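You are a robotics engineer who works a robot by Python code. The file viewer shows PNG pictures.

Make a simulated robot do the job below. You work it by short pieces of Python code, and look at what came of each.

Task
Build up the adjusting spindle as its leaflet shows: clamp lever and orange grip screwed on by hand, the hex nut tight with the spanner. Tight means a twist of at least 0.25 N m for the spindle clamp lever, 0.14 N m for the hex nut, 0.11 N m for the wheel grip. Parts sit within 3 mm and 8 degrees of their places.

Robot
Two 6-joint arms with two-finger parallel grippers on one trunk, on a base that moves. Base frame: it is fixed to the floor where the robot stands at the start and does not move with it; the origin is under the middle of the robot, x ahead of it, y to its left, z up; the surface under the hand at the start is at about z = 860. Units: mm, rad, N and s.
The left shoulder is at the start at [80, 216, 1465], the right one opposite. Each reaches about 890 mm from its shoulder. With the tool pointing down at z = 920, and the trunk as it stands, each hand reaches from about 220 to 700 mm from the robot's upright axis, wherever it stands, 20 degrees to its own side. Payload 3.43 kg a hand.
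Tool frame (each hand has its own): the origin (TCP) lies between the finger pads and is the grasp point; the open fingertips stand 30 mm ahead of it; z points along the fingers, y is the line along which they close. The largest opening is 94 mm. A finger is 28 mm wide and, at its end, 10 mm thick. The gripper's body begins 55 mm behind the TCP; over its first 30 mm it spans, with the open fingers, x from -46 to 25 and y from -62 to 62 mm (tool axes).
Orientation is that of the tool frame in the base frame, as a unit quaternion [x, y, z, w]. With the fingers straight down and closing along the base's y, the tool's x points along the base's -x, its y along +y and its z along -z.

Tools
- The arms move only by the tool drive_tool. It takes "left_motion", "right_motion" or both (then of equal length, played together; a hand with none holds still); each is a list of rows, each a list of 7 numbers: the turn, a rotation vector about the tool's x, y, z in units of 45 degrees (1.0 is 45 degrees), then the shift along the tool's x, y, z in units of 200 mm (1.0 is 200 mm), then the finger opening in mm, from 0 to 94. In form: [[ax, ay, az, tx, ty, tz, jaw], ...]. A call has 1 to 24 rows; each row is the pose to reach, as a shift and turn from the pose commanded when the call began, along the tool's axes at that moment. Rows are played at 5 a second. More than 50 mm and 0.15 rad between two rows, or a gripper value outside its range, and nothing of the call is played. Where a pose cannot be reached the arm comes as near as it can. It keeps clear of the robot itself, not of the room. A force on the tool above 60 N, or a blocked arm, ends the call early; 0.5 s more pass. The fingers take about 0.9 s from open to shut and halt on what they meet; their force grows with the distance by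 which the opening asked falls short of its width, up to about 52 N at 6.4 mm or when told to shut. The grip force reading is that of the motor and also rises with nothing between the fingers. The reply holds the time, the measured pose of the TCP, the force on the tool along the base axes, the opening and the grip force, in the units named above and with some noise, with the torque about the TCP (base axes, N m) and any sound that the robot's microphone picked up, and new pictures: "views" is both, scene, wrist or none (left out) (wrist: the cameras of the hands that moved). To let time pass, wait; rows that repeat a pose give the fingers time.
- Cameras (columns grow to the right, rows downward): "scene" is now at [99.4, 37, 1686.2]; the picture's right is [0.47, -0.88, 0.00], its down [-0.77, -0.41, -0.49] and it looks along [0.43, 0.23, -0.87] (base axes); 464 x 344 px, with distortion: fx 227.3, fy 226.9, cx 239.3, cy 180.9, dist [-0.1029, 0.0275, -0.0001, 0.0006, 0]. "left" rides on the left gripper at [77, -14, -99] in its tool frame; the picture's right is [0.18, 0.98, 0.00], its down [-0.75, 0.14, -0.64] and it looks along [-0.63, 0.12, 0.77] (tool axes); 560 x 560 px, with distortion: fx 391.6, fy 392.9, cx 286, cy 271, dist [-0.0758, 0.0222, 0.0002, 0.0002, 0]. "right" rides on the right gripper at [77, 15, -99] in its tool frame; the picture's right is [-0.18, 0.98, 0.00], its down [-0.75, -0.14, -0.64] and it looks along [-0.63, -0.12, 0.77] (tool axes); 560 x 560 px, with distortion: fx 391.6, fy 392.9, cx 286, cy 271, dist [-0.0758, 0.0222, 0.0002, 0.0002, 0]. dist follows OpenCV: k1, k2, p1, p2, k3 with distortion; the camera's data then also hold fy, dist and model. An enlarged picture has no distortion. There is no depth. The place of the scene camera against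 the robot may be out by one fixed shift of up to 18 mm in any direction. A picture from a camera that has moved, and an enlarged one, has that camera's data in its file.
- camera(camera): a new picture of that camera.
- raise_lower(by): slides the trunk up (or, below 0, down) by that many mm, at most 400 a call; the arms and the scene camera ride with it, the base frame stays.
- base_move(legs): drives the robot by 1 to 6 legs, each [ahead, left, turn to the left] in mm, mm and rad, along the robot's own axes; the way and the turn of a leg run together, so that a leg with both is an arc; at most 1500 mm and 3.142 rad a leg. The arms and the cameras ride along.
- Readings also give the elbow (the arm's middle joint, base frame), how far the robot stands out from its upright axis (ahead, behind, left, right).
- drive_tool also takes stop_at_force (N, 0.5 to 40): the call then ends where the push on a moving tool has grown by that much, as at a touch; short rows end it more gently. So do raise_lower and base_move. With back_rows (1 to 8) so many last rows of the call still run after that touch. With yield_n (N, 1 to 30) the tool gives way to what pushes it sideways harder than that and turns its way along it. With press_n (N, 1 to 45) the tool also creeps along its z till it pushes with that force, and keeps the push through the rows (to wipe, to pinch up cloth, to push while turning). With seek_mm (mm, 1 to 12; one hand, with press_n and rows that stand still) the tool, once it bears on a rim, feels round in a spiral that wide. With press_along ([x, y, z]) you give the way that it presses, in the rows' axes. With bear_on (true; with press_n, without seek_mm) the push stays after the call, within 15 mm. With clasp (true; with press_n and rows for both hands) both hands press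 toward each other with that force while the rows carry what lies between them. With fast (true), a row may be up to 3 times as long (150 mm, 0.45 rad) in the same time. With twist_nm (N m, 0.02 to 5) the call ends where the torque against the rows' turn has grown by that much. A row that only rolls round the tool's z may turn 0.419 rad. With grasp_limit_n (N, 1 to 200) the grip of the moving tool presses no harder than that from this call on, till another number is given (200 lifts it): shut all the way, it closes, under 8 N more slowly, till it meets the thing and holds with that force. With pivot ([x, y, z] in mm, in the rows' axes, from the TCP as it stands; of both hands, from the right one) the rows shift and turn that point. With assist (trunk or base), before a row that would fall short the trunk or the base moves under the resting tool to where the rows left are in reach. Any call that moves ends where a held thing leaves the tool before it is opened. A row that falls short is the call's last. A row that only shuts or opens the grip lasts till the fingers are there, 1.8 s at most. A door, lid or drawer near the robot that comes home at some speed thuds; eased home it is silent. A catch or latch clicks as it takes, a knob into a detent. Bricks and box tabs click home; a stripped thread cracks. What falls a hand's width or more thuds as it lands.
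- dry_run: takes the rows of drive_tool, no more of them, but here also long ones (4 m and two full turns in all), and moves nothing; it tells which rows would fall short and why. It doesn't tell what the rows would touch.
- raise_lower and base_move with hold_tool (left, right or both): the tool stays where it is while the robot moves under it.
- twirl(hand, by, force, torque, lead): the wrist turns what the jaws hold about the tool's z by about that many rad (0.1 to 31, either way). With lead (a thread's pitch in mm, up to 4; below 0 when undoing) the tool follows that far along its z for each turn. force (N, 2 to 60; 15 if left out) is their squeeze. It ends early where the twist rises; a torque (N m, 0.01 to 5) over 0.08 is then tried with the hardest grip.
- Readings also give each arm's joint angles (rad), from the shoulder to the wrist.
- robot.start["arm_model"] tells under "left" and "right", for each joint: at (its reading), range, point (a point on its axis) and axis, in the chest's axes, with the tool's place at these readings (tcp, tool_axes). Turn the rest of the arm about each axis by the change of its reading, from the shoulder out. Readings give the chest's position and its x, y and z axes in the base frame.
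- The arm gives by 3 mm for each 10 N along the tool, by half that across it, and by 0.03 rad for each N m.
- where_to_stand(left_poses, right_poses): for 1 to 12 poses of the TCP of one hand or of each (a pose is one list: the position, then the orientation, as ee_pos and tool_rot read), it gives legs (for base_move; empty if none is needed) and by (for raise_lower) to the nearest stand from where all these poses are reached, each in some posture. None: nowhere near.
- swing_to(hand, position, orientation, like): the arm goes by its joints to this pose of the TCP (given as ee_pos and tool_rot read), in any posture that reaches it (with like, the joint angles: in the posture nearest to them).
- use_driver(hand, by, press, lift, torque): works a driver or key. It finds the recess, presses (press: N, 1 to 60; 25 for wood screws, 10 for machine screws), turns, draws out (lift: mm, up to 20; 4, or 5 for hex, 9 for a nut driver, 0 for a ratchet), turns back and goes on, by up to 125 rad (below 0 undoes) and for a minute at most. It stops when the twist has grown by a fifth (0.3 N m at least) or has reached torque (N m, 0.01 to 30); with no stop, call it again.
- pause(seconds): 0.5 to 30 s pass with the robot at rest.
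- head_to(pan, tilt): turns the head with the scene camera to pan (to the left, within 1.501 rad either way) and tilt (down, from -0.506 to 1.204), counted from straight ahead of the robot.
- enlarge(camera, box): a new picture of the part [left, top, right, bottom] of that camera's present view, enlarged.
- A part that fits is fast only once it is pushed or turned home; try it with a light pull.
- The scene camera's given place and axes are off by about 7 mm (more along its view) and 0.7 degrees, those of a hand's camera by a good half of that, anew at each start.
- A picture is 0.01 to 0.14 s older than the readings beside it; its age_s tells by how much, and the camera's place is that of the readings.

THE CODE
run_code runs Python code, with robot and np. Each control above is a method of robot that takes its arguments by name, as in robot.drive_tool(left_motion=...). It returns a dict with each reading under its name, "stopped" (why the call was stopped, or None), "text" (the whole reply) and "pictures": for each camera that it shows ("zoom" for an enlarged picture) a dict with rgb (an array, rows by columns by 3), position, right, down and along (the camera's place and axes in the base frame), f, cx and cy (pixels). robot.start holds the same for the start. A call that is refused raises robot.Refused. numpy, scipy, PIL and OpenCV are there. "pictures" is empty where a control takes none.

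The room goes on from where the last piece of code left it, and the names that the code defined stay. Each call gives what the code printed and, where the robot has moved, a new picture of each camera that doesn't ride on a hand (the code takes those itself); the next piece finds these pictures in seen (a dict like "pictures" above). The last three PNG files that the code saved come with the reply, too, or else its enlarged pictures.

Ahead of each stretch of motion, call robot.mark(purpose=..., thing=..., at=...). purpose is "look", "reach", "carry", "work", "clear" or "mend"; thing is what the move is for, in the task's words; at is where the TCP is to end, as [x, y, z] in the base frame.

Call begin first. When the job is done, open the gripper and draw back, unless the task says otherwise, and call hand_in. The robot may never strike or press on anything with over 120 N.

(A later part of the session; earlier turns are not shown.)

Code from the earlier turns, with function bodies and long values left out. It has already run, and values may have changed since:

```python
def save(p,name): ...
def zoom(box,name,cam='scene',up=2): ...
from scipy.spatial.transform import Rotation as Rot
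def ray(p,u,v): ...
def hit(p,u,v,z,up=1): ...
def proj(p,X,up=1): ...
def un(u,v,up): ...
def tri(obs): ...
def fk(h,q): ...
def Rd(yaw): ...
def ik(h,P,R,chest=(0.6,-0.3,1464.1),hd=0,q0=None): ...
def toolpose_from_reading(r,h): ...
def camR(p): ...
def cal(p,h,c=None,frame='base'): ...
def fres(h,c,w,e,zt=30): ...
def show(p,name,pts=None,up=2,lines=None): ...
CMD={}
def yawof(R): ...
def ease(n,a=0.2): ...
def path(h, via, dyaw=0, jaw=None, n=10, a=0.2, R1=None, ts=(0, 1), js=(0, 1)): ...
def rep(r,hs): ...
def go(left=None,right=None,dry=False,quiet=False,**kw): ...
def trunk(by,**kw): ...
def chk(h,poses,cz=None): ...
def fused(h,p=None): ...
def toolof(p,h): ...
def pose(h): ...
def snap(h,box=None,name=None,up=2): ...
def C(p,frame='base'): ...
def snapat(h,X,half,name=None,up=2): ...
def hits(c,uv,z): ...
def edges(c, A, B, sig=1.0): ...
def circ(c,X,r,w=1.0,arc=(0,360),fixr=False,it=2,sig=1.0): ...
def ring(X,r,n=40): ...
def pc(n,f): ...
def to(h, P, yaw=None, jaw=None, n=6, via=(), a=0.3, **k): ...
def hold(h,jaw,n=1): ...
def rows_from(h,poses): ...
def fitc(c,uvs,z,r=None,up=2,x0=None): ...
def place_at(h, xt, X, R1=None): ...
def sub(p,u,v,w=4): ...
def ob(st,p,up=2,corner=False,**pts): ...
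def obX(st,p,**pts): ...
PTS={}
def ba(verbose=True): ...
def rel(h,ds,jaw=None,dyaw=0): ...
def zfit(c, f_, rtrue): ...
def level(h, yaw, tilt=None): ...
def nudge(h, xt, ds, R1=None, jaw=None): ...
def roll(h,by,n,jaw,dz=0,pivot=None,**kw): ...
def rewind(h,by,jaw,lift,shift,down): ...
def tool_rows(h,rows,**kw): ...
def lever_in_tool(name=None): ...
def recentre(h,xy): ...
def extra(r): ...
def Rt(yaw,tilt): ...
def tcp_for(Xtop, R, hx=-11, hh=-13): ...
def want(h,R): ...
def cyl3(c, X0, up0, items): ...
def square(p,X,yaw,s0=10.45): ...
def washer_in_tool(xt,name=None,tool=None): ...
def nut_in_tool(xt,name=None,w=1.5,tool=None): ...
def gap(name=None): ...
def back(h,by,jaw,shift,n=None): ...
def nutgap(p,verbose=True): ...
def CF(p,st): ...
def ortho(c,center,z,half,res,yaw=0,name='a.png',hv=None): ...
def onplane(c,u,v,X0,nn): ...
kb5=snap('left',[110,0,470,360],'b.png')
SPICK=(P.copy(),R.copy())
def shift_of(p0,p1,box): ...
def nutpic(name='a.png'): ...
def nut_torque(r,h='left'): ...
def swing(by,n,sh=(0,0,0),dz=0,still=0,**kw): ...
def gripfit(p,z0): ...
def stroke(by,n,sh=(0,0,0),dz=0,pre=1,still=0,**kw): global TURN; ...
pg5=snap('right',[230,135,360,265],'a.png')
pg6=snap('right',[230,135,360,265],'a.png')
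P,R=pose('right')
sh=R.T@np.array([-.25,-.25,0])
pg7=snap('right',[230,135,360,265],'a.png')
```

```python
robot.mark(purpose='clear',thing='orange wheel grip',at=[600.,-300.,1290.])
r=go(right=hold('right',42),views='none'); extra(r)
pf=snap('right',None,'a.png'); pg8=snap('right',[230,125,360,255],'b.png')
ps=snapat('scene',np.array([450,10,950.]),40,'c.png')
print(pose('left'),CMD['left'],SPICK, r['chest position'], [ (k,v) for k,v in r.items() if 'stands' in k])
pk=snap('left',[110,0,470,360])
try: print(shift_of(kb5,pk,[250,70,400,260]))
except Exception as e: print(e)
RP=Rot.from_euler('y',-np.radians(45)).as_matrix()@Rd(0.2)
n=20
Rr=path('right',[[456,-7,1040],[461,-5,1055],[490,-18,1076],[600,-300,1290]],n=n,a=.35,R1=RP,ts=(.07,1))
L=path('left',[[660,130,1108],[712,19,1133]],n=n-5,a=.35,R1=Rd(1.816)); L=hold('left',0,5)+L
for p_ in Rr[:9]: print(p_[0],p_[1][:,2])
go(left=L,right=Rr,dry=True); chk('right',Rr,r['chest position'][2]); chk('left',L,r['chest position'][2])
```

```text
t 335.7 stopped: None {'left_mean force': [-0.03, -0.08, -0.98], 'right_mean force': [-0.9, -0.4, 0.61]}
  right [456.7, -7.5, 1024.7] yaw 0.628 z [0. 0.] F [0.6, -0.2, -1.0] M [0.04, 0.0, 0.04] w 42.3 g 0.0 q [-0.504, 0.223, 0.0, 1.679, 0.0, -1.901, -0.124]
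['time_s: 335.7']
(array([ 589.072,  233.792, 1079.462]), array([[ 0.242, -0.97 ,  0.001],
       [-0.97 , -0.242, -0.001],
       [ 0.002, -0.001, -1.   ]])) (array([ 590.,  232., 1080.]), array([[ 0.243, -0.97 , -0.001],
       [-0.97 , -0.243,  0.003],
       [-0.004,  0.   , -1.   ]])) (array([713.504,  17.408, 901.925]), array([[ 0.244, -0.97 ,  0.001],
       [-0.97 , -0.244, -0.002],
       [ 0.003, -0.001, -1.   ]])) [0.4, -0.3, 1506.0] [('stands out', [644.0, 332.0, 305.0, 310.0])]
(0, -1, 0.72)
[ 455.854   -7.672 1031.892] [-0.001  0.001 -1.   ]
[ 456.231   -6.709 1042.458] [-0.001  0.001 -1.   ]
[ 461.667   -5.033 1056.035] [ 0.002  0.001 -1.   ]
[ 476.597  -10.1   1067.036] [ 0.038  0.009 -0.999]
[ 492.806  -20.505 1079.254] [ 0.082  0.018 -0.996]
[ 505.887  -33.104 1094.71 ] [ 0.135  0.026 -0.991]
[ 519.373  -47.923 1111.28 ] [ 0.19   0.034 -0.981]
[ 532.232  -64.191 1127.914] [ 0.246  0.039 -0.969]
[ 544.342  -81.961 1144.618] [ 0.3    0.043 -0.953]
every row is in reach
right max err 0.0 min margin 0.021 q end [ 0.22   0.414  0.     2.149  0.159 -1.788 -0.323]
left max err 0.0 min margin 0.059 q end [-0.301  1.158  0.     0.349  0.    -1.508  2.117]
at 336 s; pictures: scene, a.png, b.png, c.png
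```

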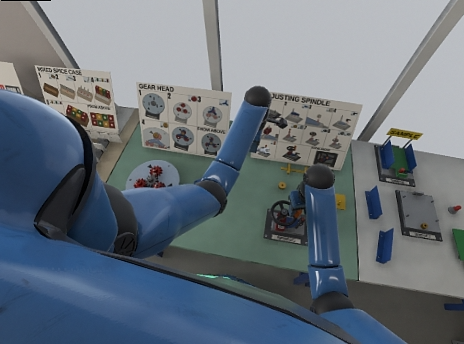

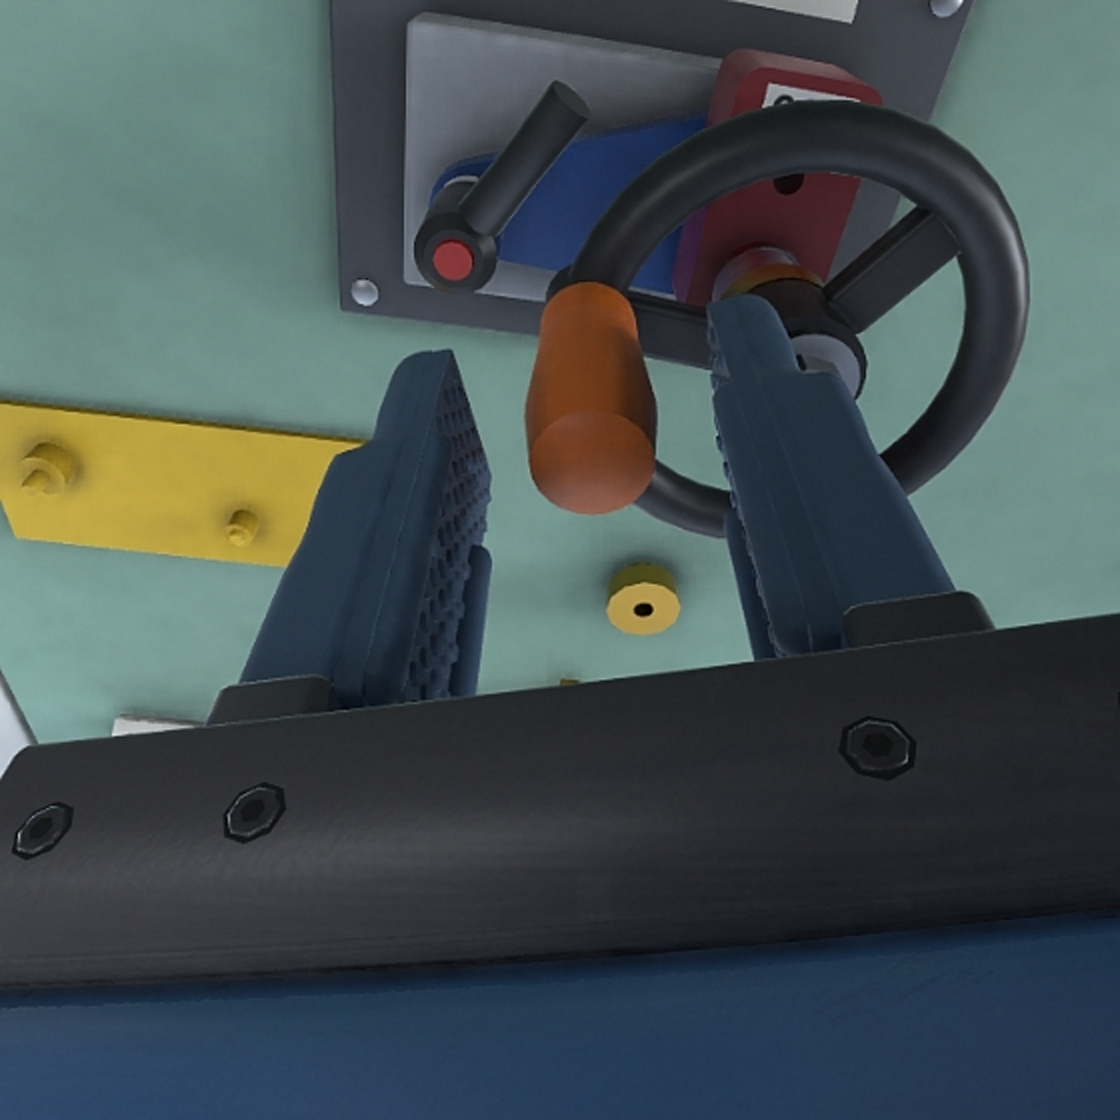

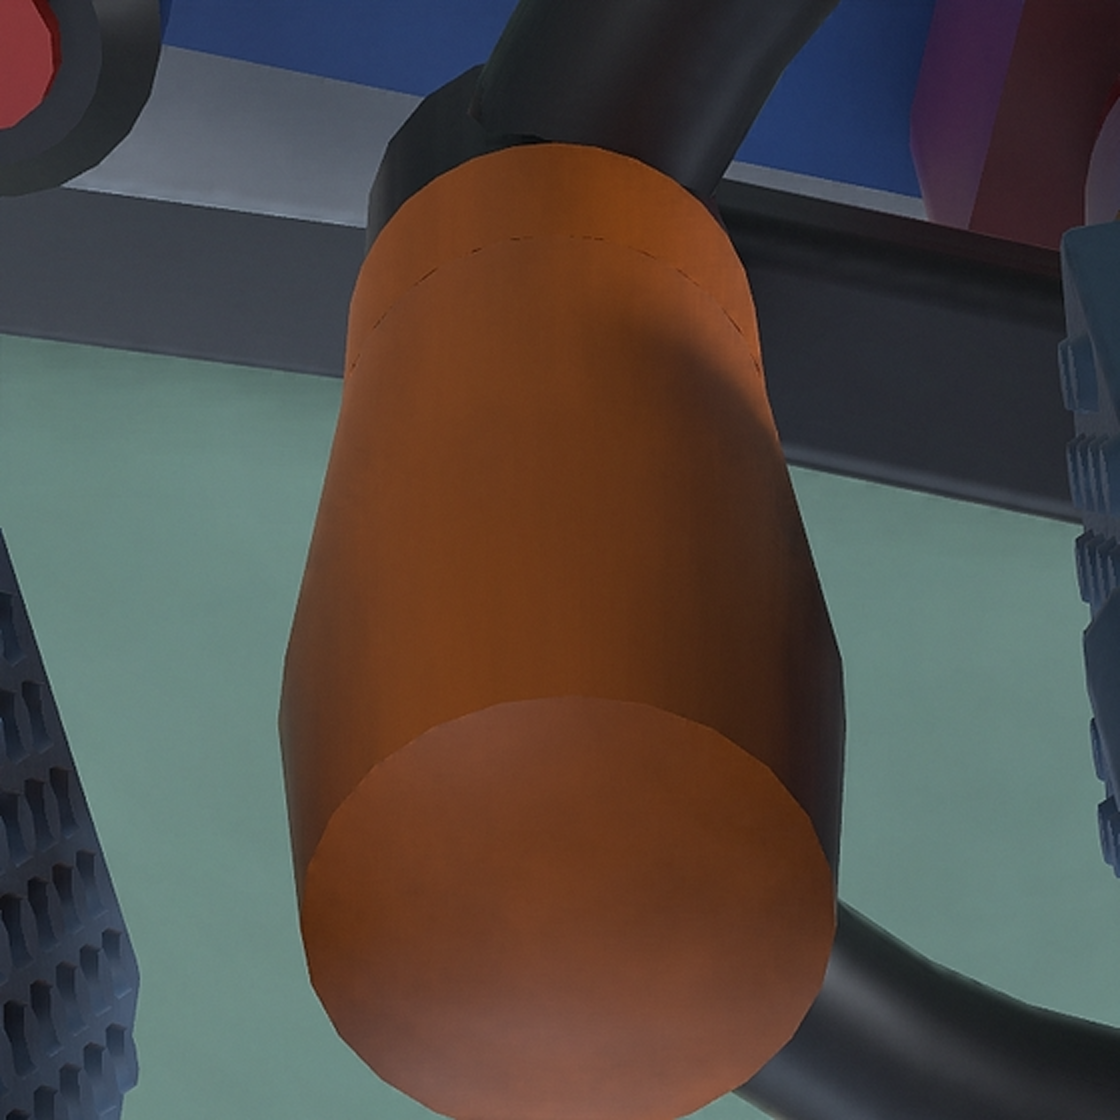

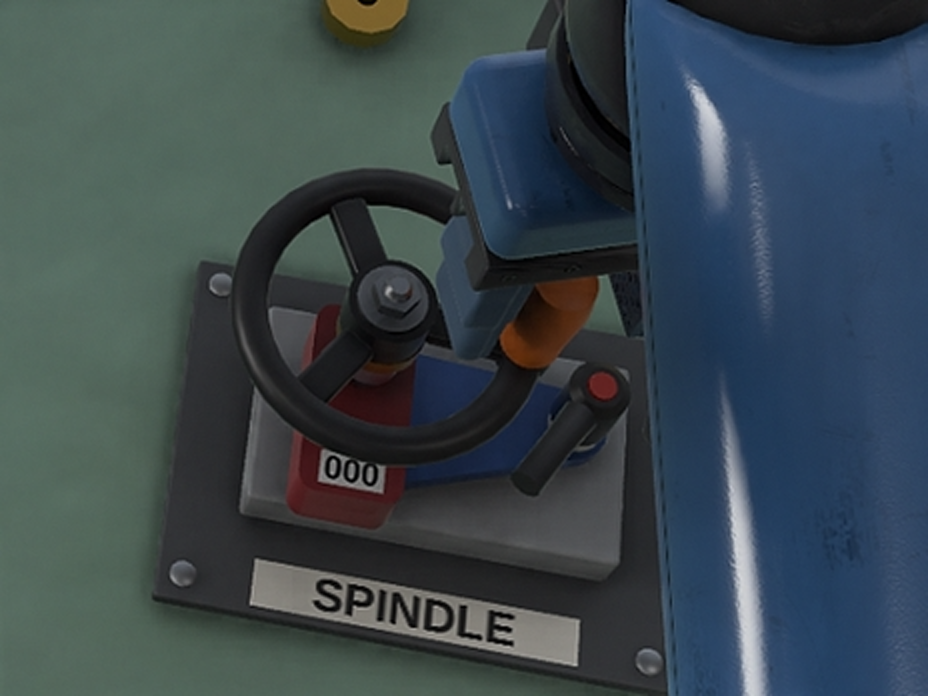

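```python
n=16
Rr=path('right',[[456,-7,1040],[461,-5,1055],[490,-18,1076],[600,-300,1290]],n=n,a=.45,R1=RP,ts=(.07,1))
L=hold('left',0,4)+path('left',[[660,130,1108],[712,19,1133]],n=n-4,a=.35,R1=Rd(1.816))
for p_ in Rr[:5]: print(p_[0],p_[1][:,2])
chk('right',Rr,1506)
r=go(left=L,right=Rr,views='none'); extra(r); print(r['chest position'],r['trunk travel left (down, up)'],r['right_elbow'],r['left_elbow'])
pl=snap('left',None,'a.png'); pr=snap('right',None,'b.png'); ps=snap('scene',None,'c.png')
c=C(pl)
for k in ['ra','rb','rc','rd','s1','sE','sG','sr','k1']: print(k,PTS[k],np.round(proj(c,np.array([PTS[k]]))[0]*2))
print(pose('left'))
```

```text
[ 455.886   -7.493 1034.301] [-0.001  0.001 -1.   ]
[ 458.005   -5.689 1048.779] [-0.001  0.001 -1.   ]
[ 469.837   -7.281 1063.133] [ 0.024  0.006 -1.   ]
[ 490.415  -18.366 1076.48 ] [ 0.073  0.016 -0.997]
[ 505.451  -32.658 1094.186] [ 0.133  0.026 -0.991]
right max err 0.0 min margin 0.023 q end [ 0.22   0.414  0.     2.149  0.159 -1.788 -0.323]
t 339.6 stopped: None {}
  left [711.2, 20.9, 1134.5] yaw 1.817 z [-0.001 -0.007] F [-0.3, 0.1, -0.3] M [-0.04, -0.02, 0.02] w 13.6 g 31.7 q [-0.297, 1.126, 0.0, 0.419, 0.007, -1.541, 2.114]
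  right [594.2, -303.4, 1288.0] yaw 0.264 z [ 0.706 -0.006] F [-0.3, 0.4, 0.3] M [0.03, 0.0, 0.01] w 42.3 g 0.1 q [0.232, 0.4, 0.0, 2.169, 0.159, -1.796, -0.318]
['time_s: 339.6']
[0.4, -0.4, 1506.0] [-838.0, 2.0] [252.3, -254.5, 1189.7] [407.6, 117.4, 1384.0]
ra [674.187  83.405 869.636] [586. 307.]
rb [670.886  92.559 870.032] [584. 326.]
rc [745.603  21.678 870.488] [497. 116.]
rd [742.831  31.395 869.338] [494. 141.]
s1 [714.808  -0.795 875.039] [585.  99.]
sE [710.144  29.606 875.453] [565. 173.]
sG [700.516  65.529 875.393] [552. 256.]
sr [687.855 113.562 877.096] [536. 355.]
k1 [569.499 -16.966 861.681] [881. 207.]
(array([ 711.323,   20.749, 1134.042]), array([[ 0.244, -0.97 ,  0.   ],
       [-0.97 , -0.244, -0.007],
       [ 0.007,  0.002, -1.   ]]))
at 340 s; pictures: scene, a.png, b.png, c.png
```

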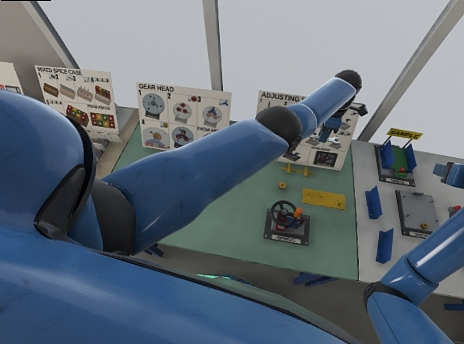

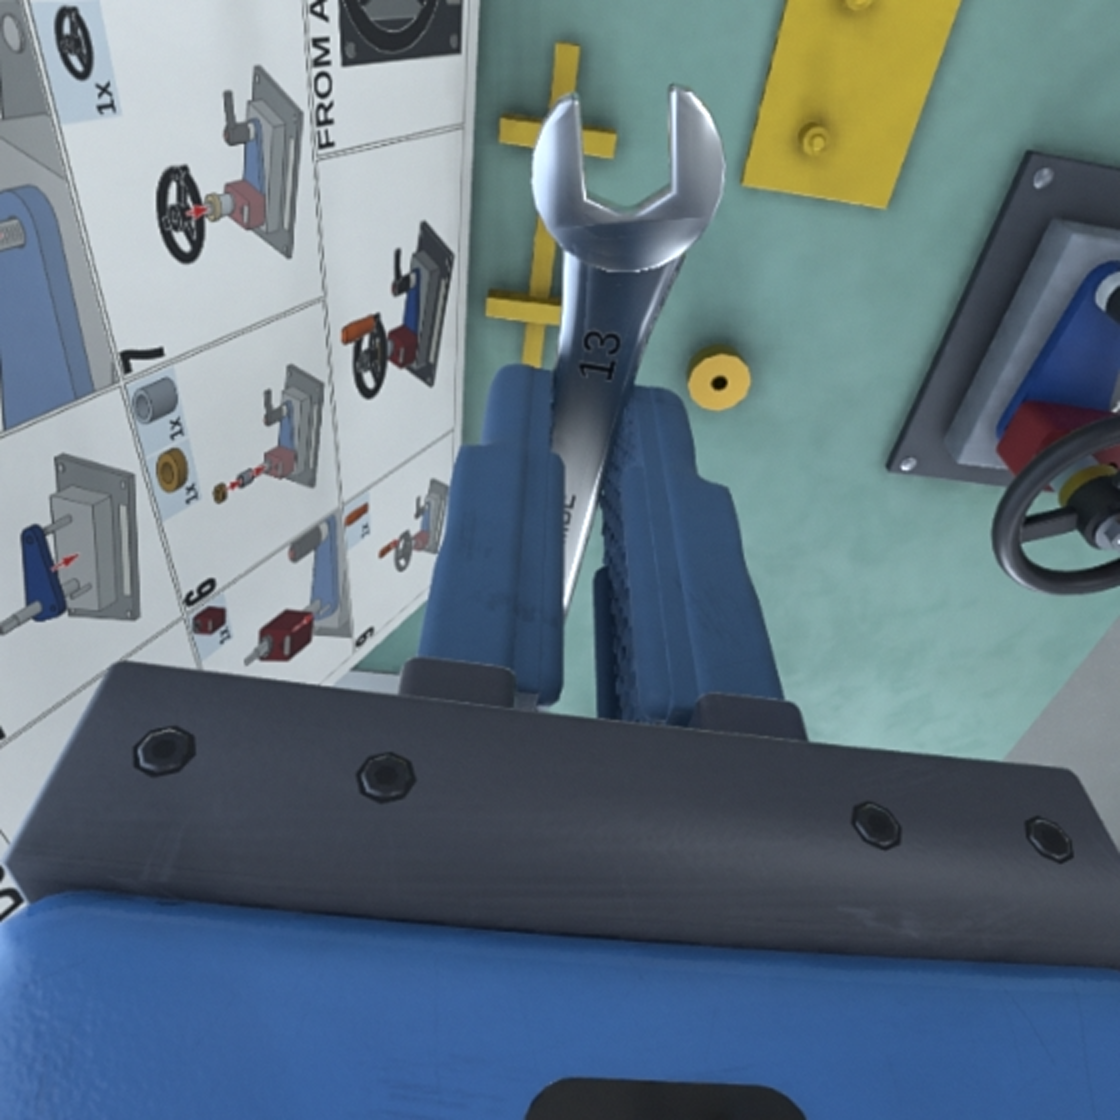

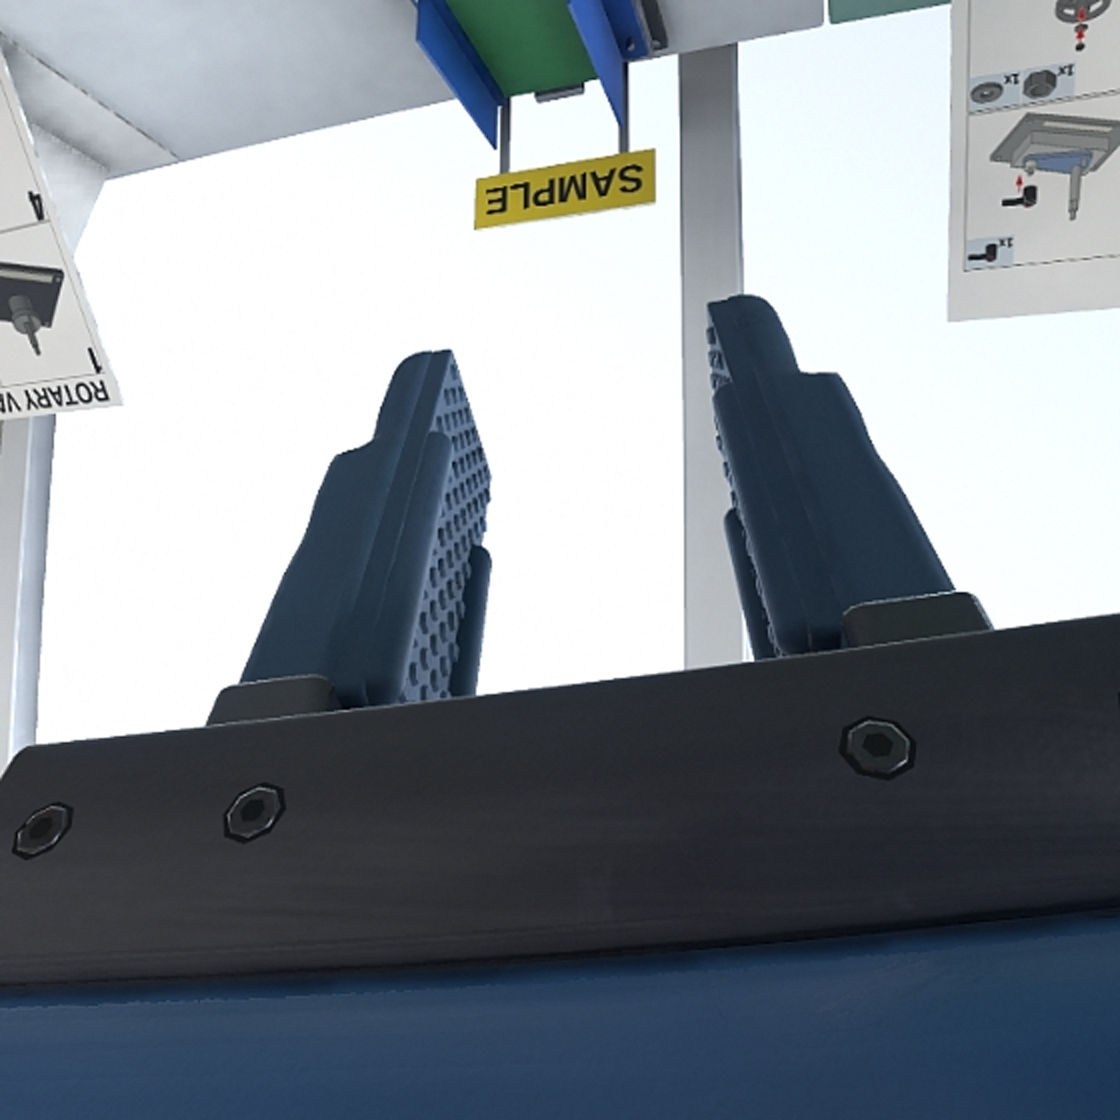

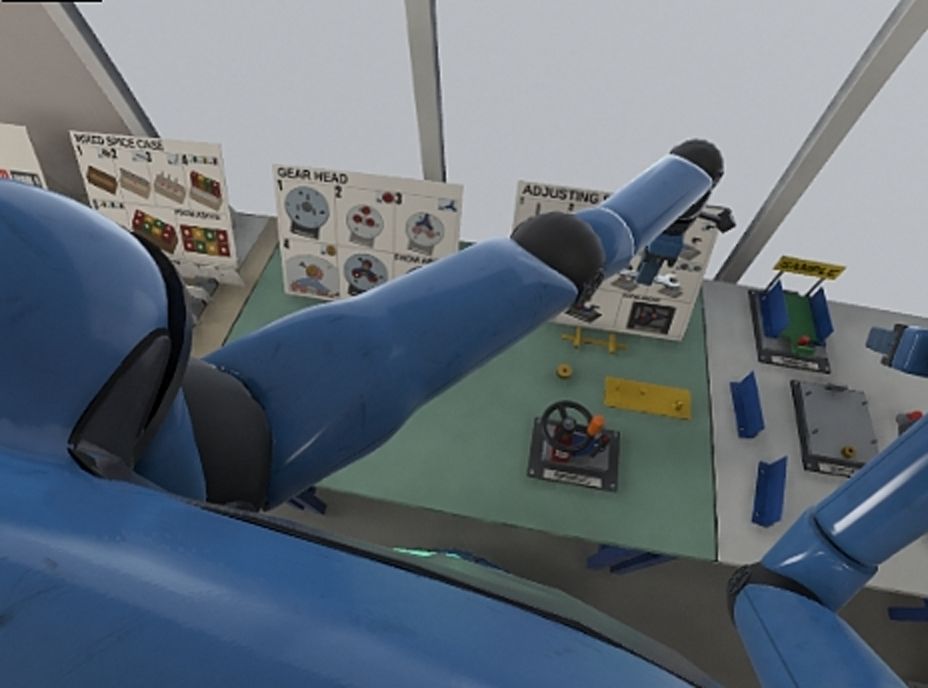

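```python
robot.mark(purpose='carry',thing='spanner, back on its rest',at=[712.,19.,902.])
r=trunk(-216); extra(r)
pl=snap('left',None,'a.png'); print(pose('left'))
ps=snapat('scene',np.array([450,10,950.]),45,'c.png')
```

```text
t 342.8 stopped: None {}
  left [711.5, 22.7, 918.1] yaw 1.815 z [ 0.001 -0.008] F [0.4, 0.0, -1.5] M [-0.02, -0.03, -0.02] w 13.6 g 31.7 q [-0.297, 1.133, 0.0, 0.405, 0.007, -1.534, 2.112]
  right [593.2, -304.5, 1074.3] yaw 0.264 z [ 0.706 -0.006] F [0.4, -0.2, -0.2] M [0.01, 0.02, -0.01] w 42.3 g 0.1 q [0.232, 0.403, 0.0, 2.168, 0.161, -1.796, -0.318]
[-0.2, 0.8, 1290.3] [-622.0, 218.0]
['time_s: 342.8']
(array([711.938,  21.628, 918.47 ]), array([[ 0.242, -0.97 ,  0.001],
       [-0.97 , -0.242, -0.008],
       [ 0.008,  0.001, -1.   ]]))
at 343 s; pictures: scene, a.png, c.png
```

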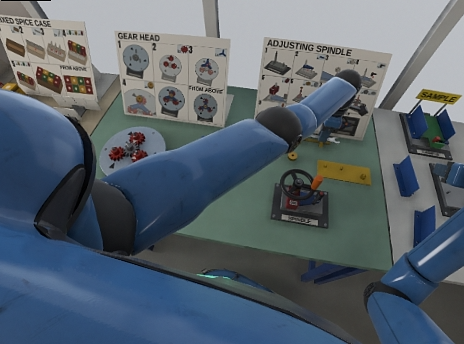

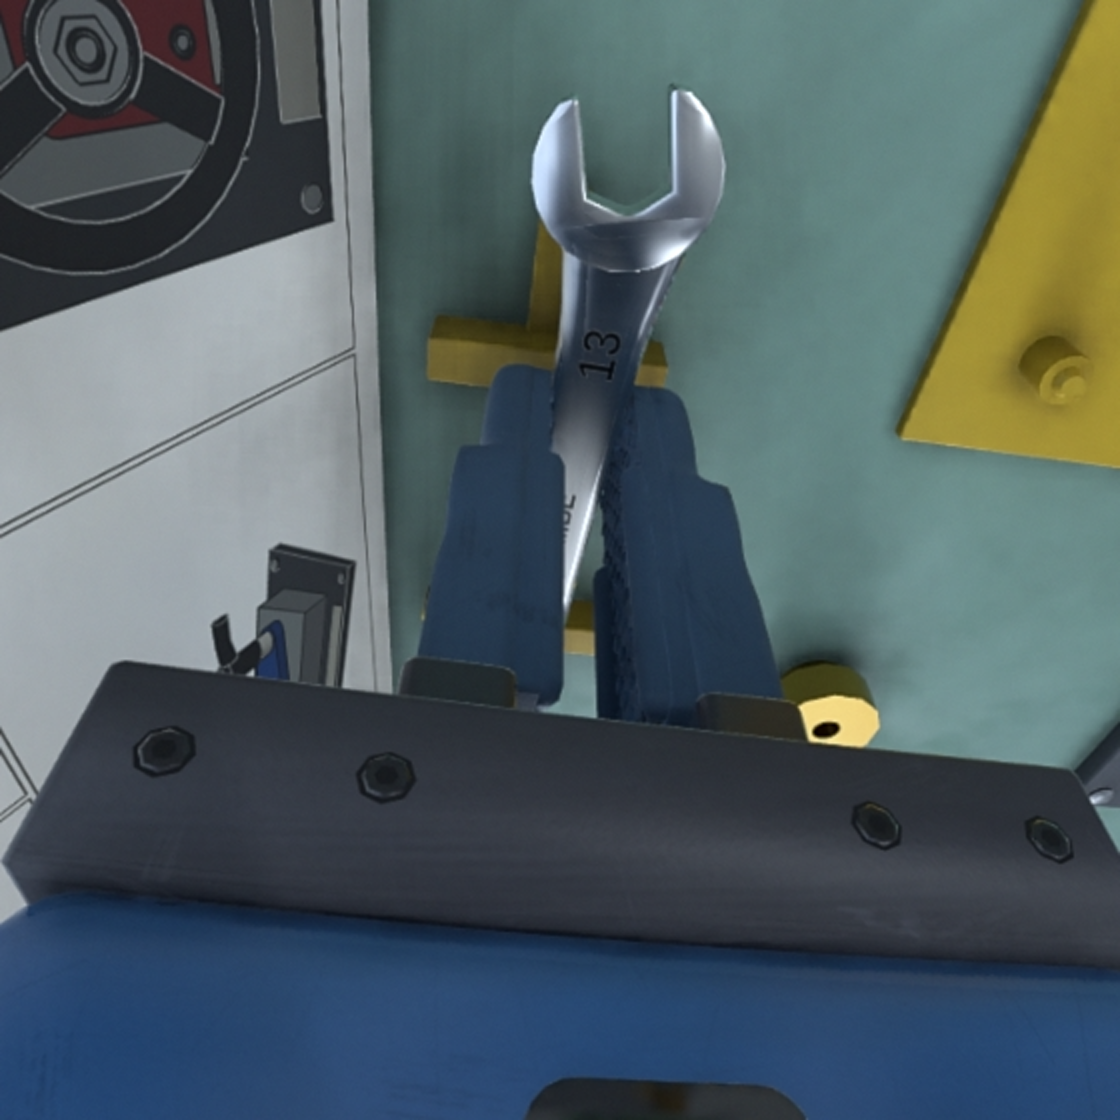

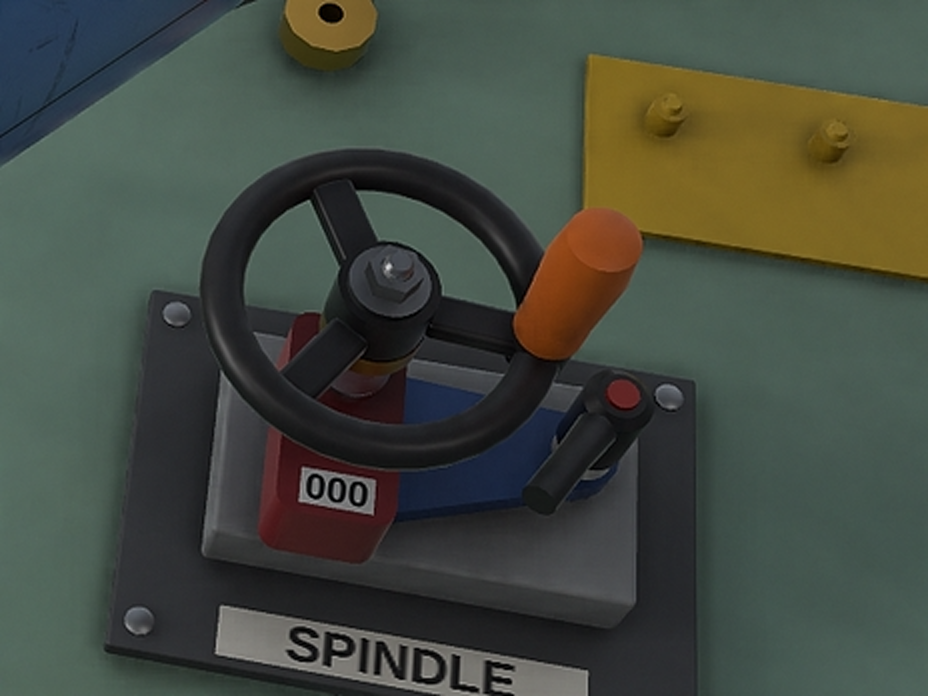

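```python
r=trunk(-17,stop_at_force=3); extra(r); print(pose('left'))
pl=snap('left',None,'a.png')
```

```text
t 344.4 stopped: None {}
  left [713.3, 21.2, 901.5] yaw 1.817 z [ 0.002 -0.007] F [1.8, 0.9, 1.1] M [0.06, -0.01, -0.01] w 13.6 g 31.9 q [-0.297, 1.131, 0.0, 0.408, 0.005, -1.534, 2.114]
  right [593.2, -303.5, 1056.0] yaw 0.264 z [ 0.706 -0.006] F [0.2, 0.0, -0.4] M [0.01, -0.01, -0.01] w 42.3 g 0.1 q [0.23, 0.398, 0.0, 2.169, 0.159, -1.792, -0.318]
[0.8, 0.0, 1274.8] [-605.0, 235.0]
['time_s: 344.4']
(array([713.188,  21.281, 902.107]), array([[ 0.243, -0.97 ,  0.003],
       [-0.97 , -0.243, -0.006],
       [ 0.006, -0.001, -1.   ]]))
at 344 s; pictures: scene, a.png
```

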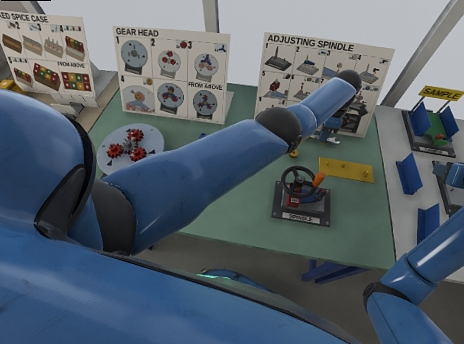

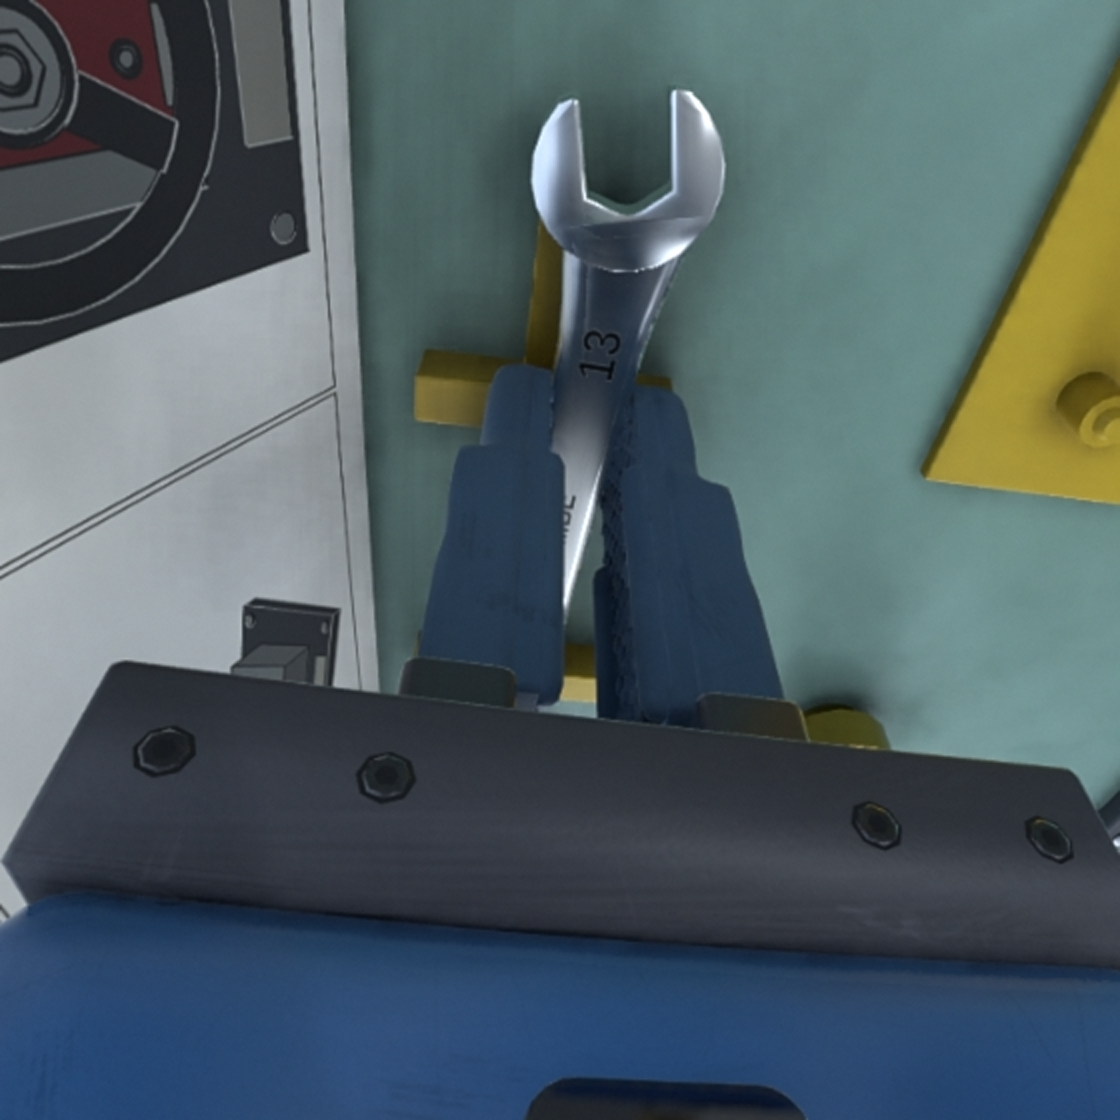

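```python
robot.mark(purpose='clear',thing='spanner',at=[713.,21.,1092.])
r=go(left=hold('left',26),views='none'); extra(r)
r=trunk(190); extra(r)
pl=snap('left',None,'a.png')
pz=snapat('left',np.array([450,20,950.]),110,'b.png')
ps=snap('scene',[235,130,375,260],'c.png')
```

```text
t 345.2 stopped: None {'left_mean force': [0.69, -0.26, 3.11], 'right_mean force': [-0.37, 0.05, 0.07]}
  left [712.1, 20.9, 901.1] yaw 1.816 z [ 0.002 -0.007] F [0.3, 0.6, 3.3] M [-0.02, 0.04, 0.02] w 25.6 g 0.2 q [-0.297, 1.133, 0.0, 0.407, 0.005, -1.534, 2.112]
['time_s: 345.2']
t 348.0 stopped: None {}
  left [713.4, 22.2, 1089.5] yaw 1.816 z [ 0.002 -0.007] F [0.0, 0.4, -0.3] M [-0.01, -0.01, 0.01] w 25.5 g 0.1 q [-0.297, 1.129, 0.0, 0.408, 0.005, -1.534, 2.114]
  right [593.0, -304.5, 1246.0] yaw 0.264 z [ 0.706 -0.006] F [0.4, -0.3, 0.0] M [0.01, -0.01, 0.01] w 42.3 g 0.0 q [0.232, 0.4, 0.0, 2.168, 0.159, -1.794, -0.319]
[1.0, 0.2, 1463.1] [-795.0, 45.0]
['time_s: 348.0']
at 348 s; pictures: scene, a.png, b.png, c.png
```

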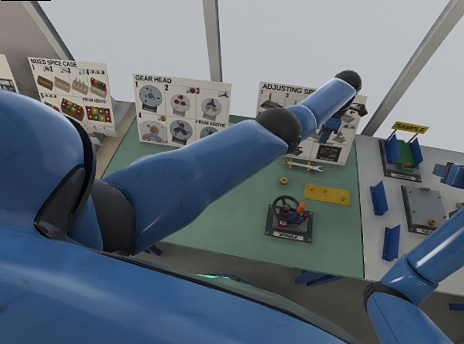

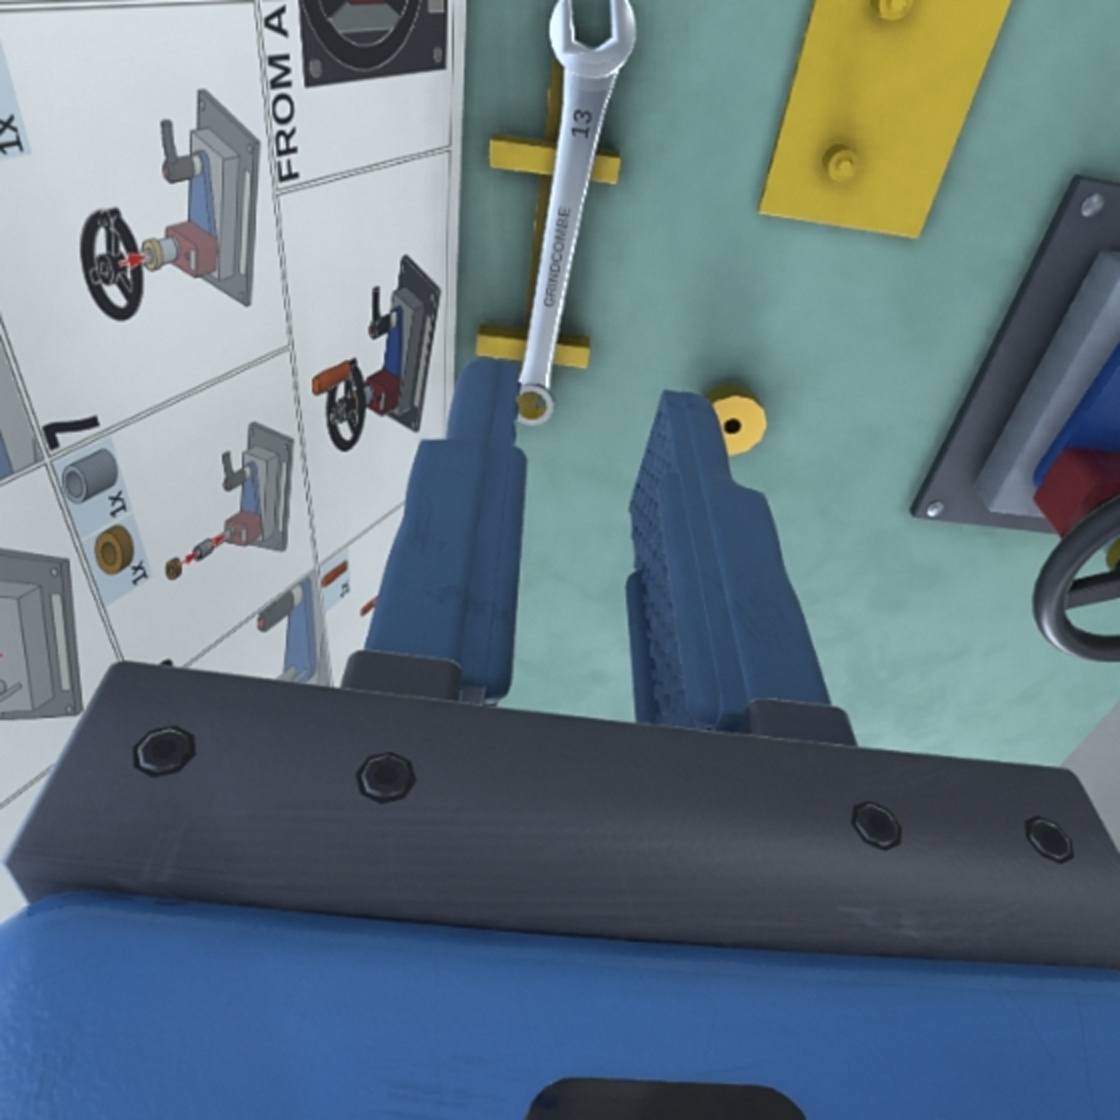

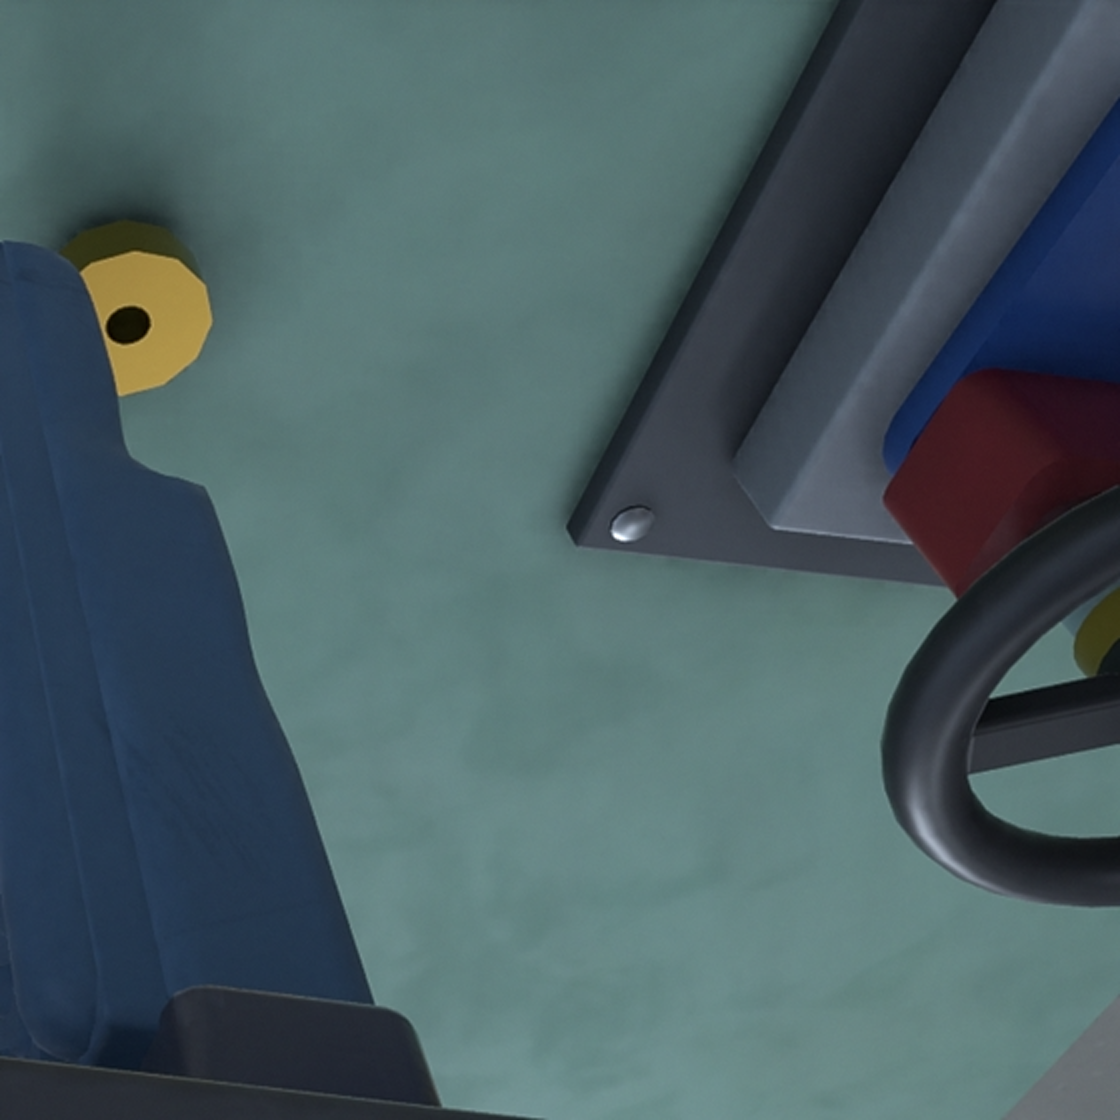

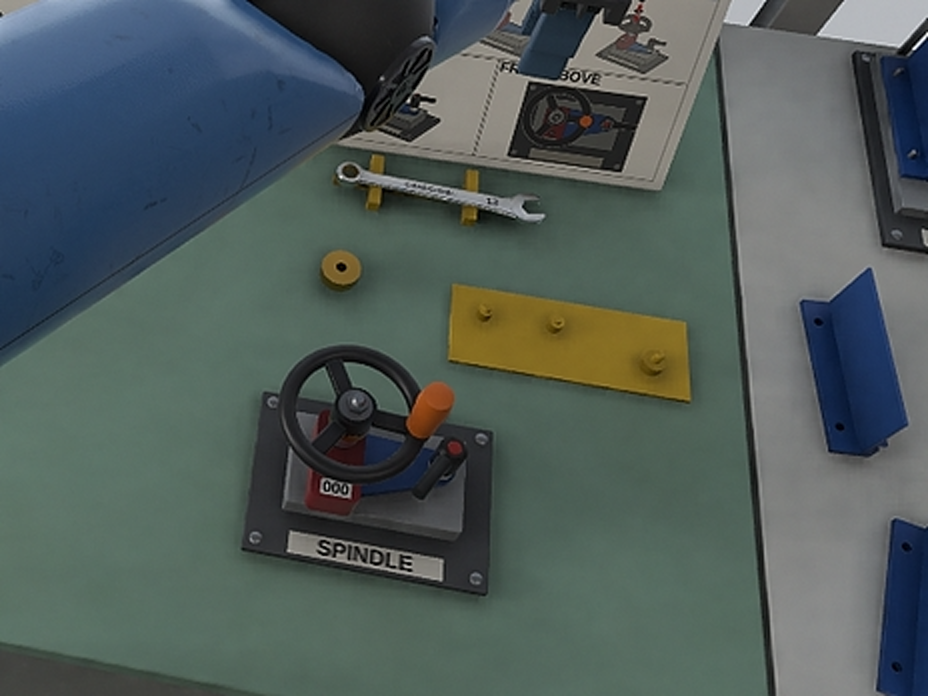

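Request:
hand_in()

```text
Handed in.
```

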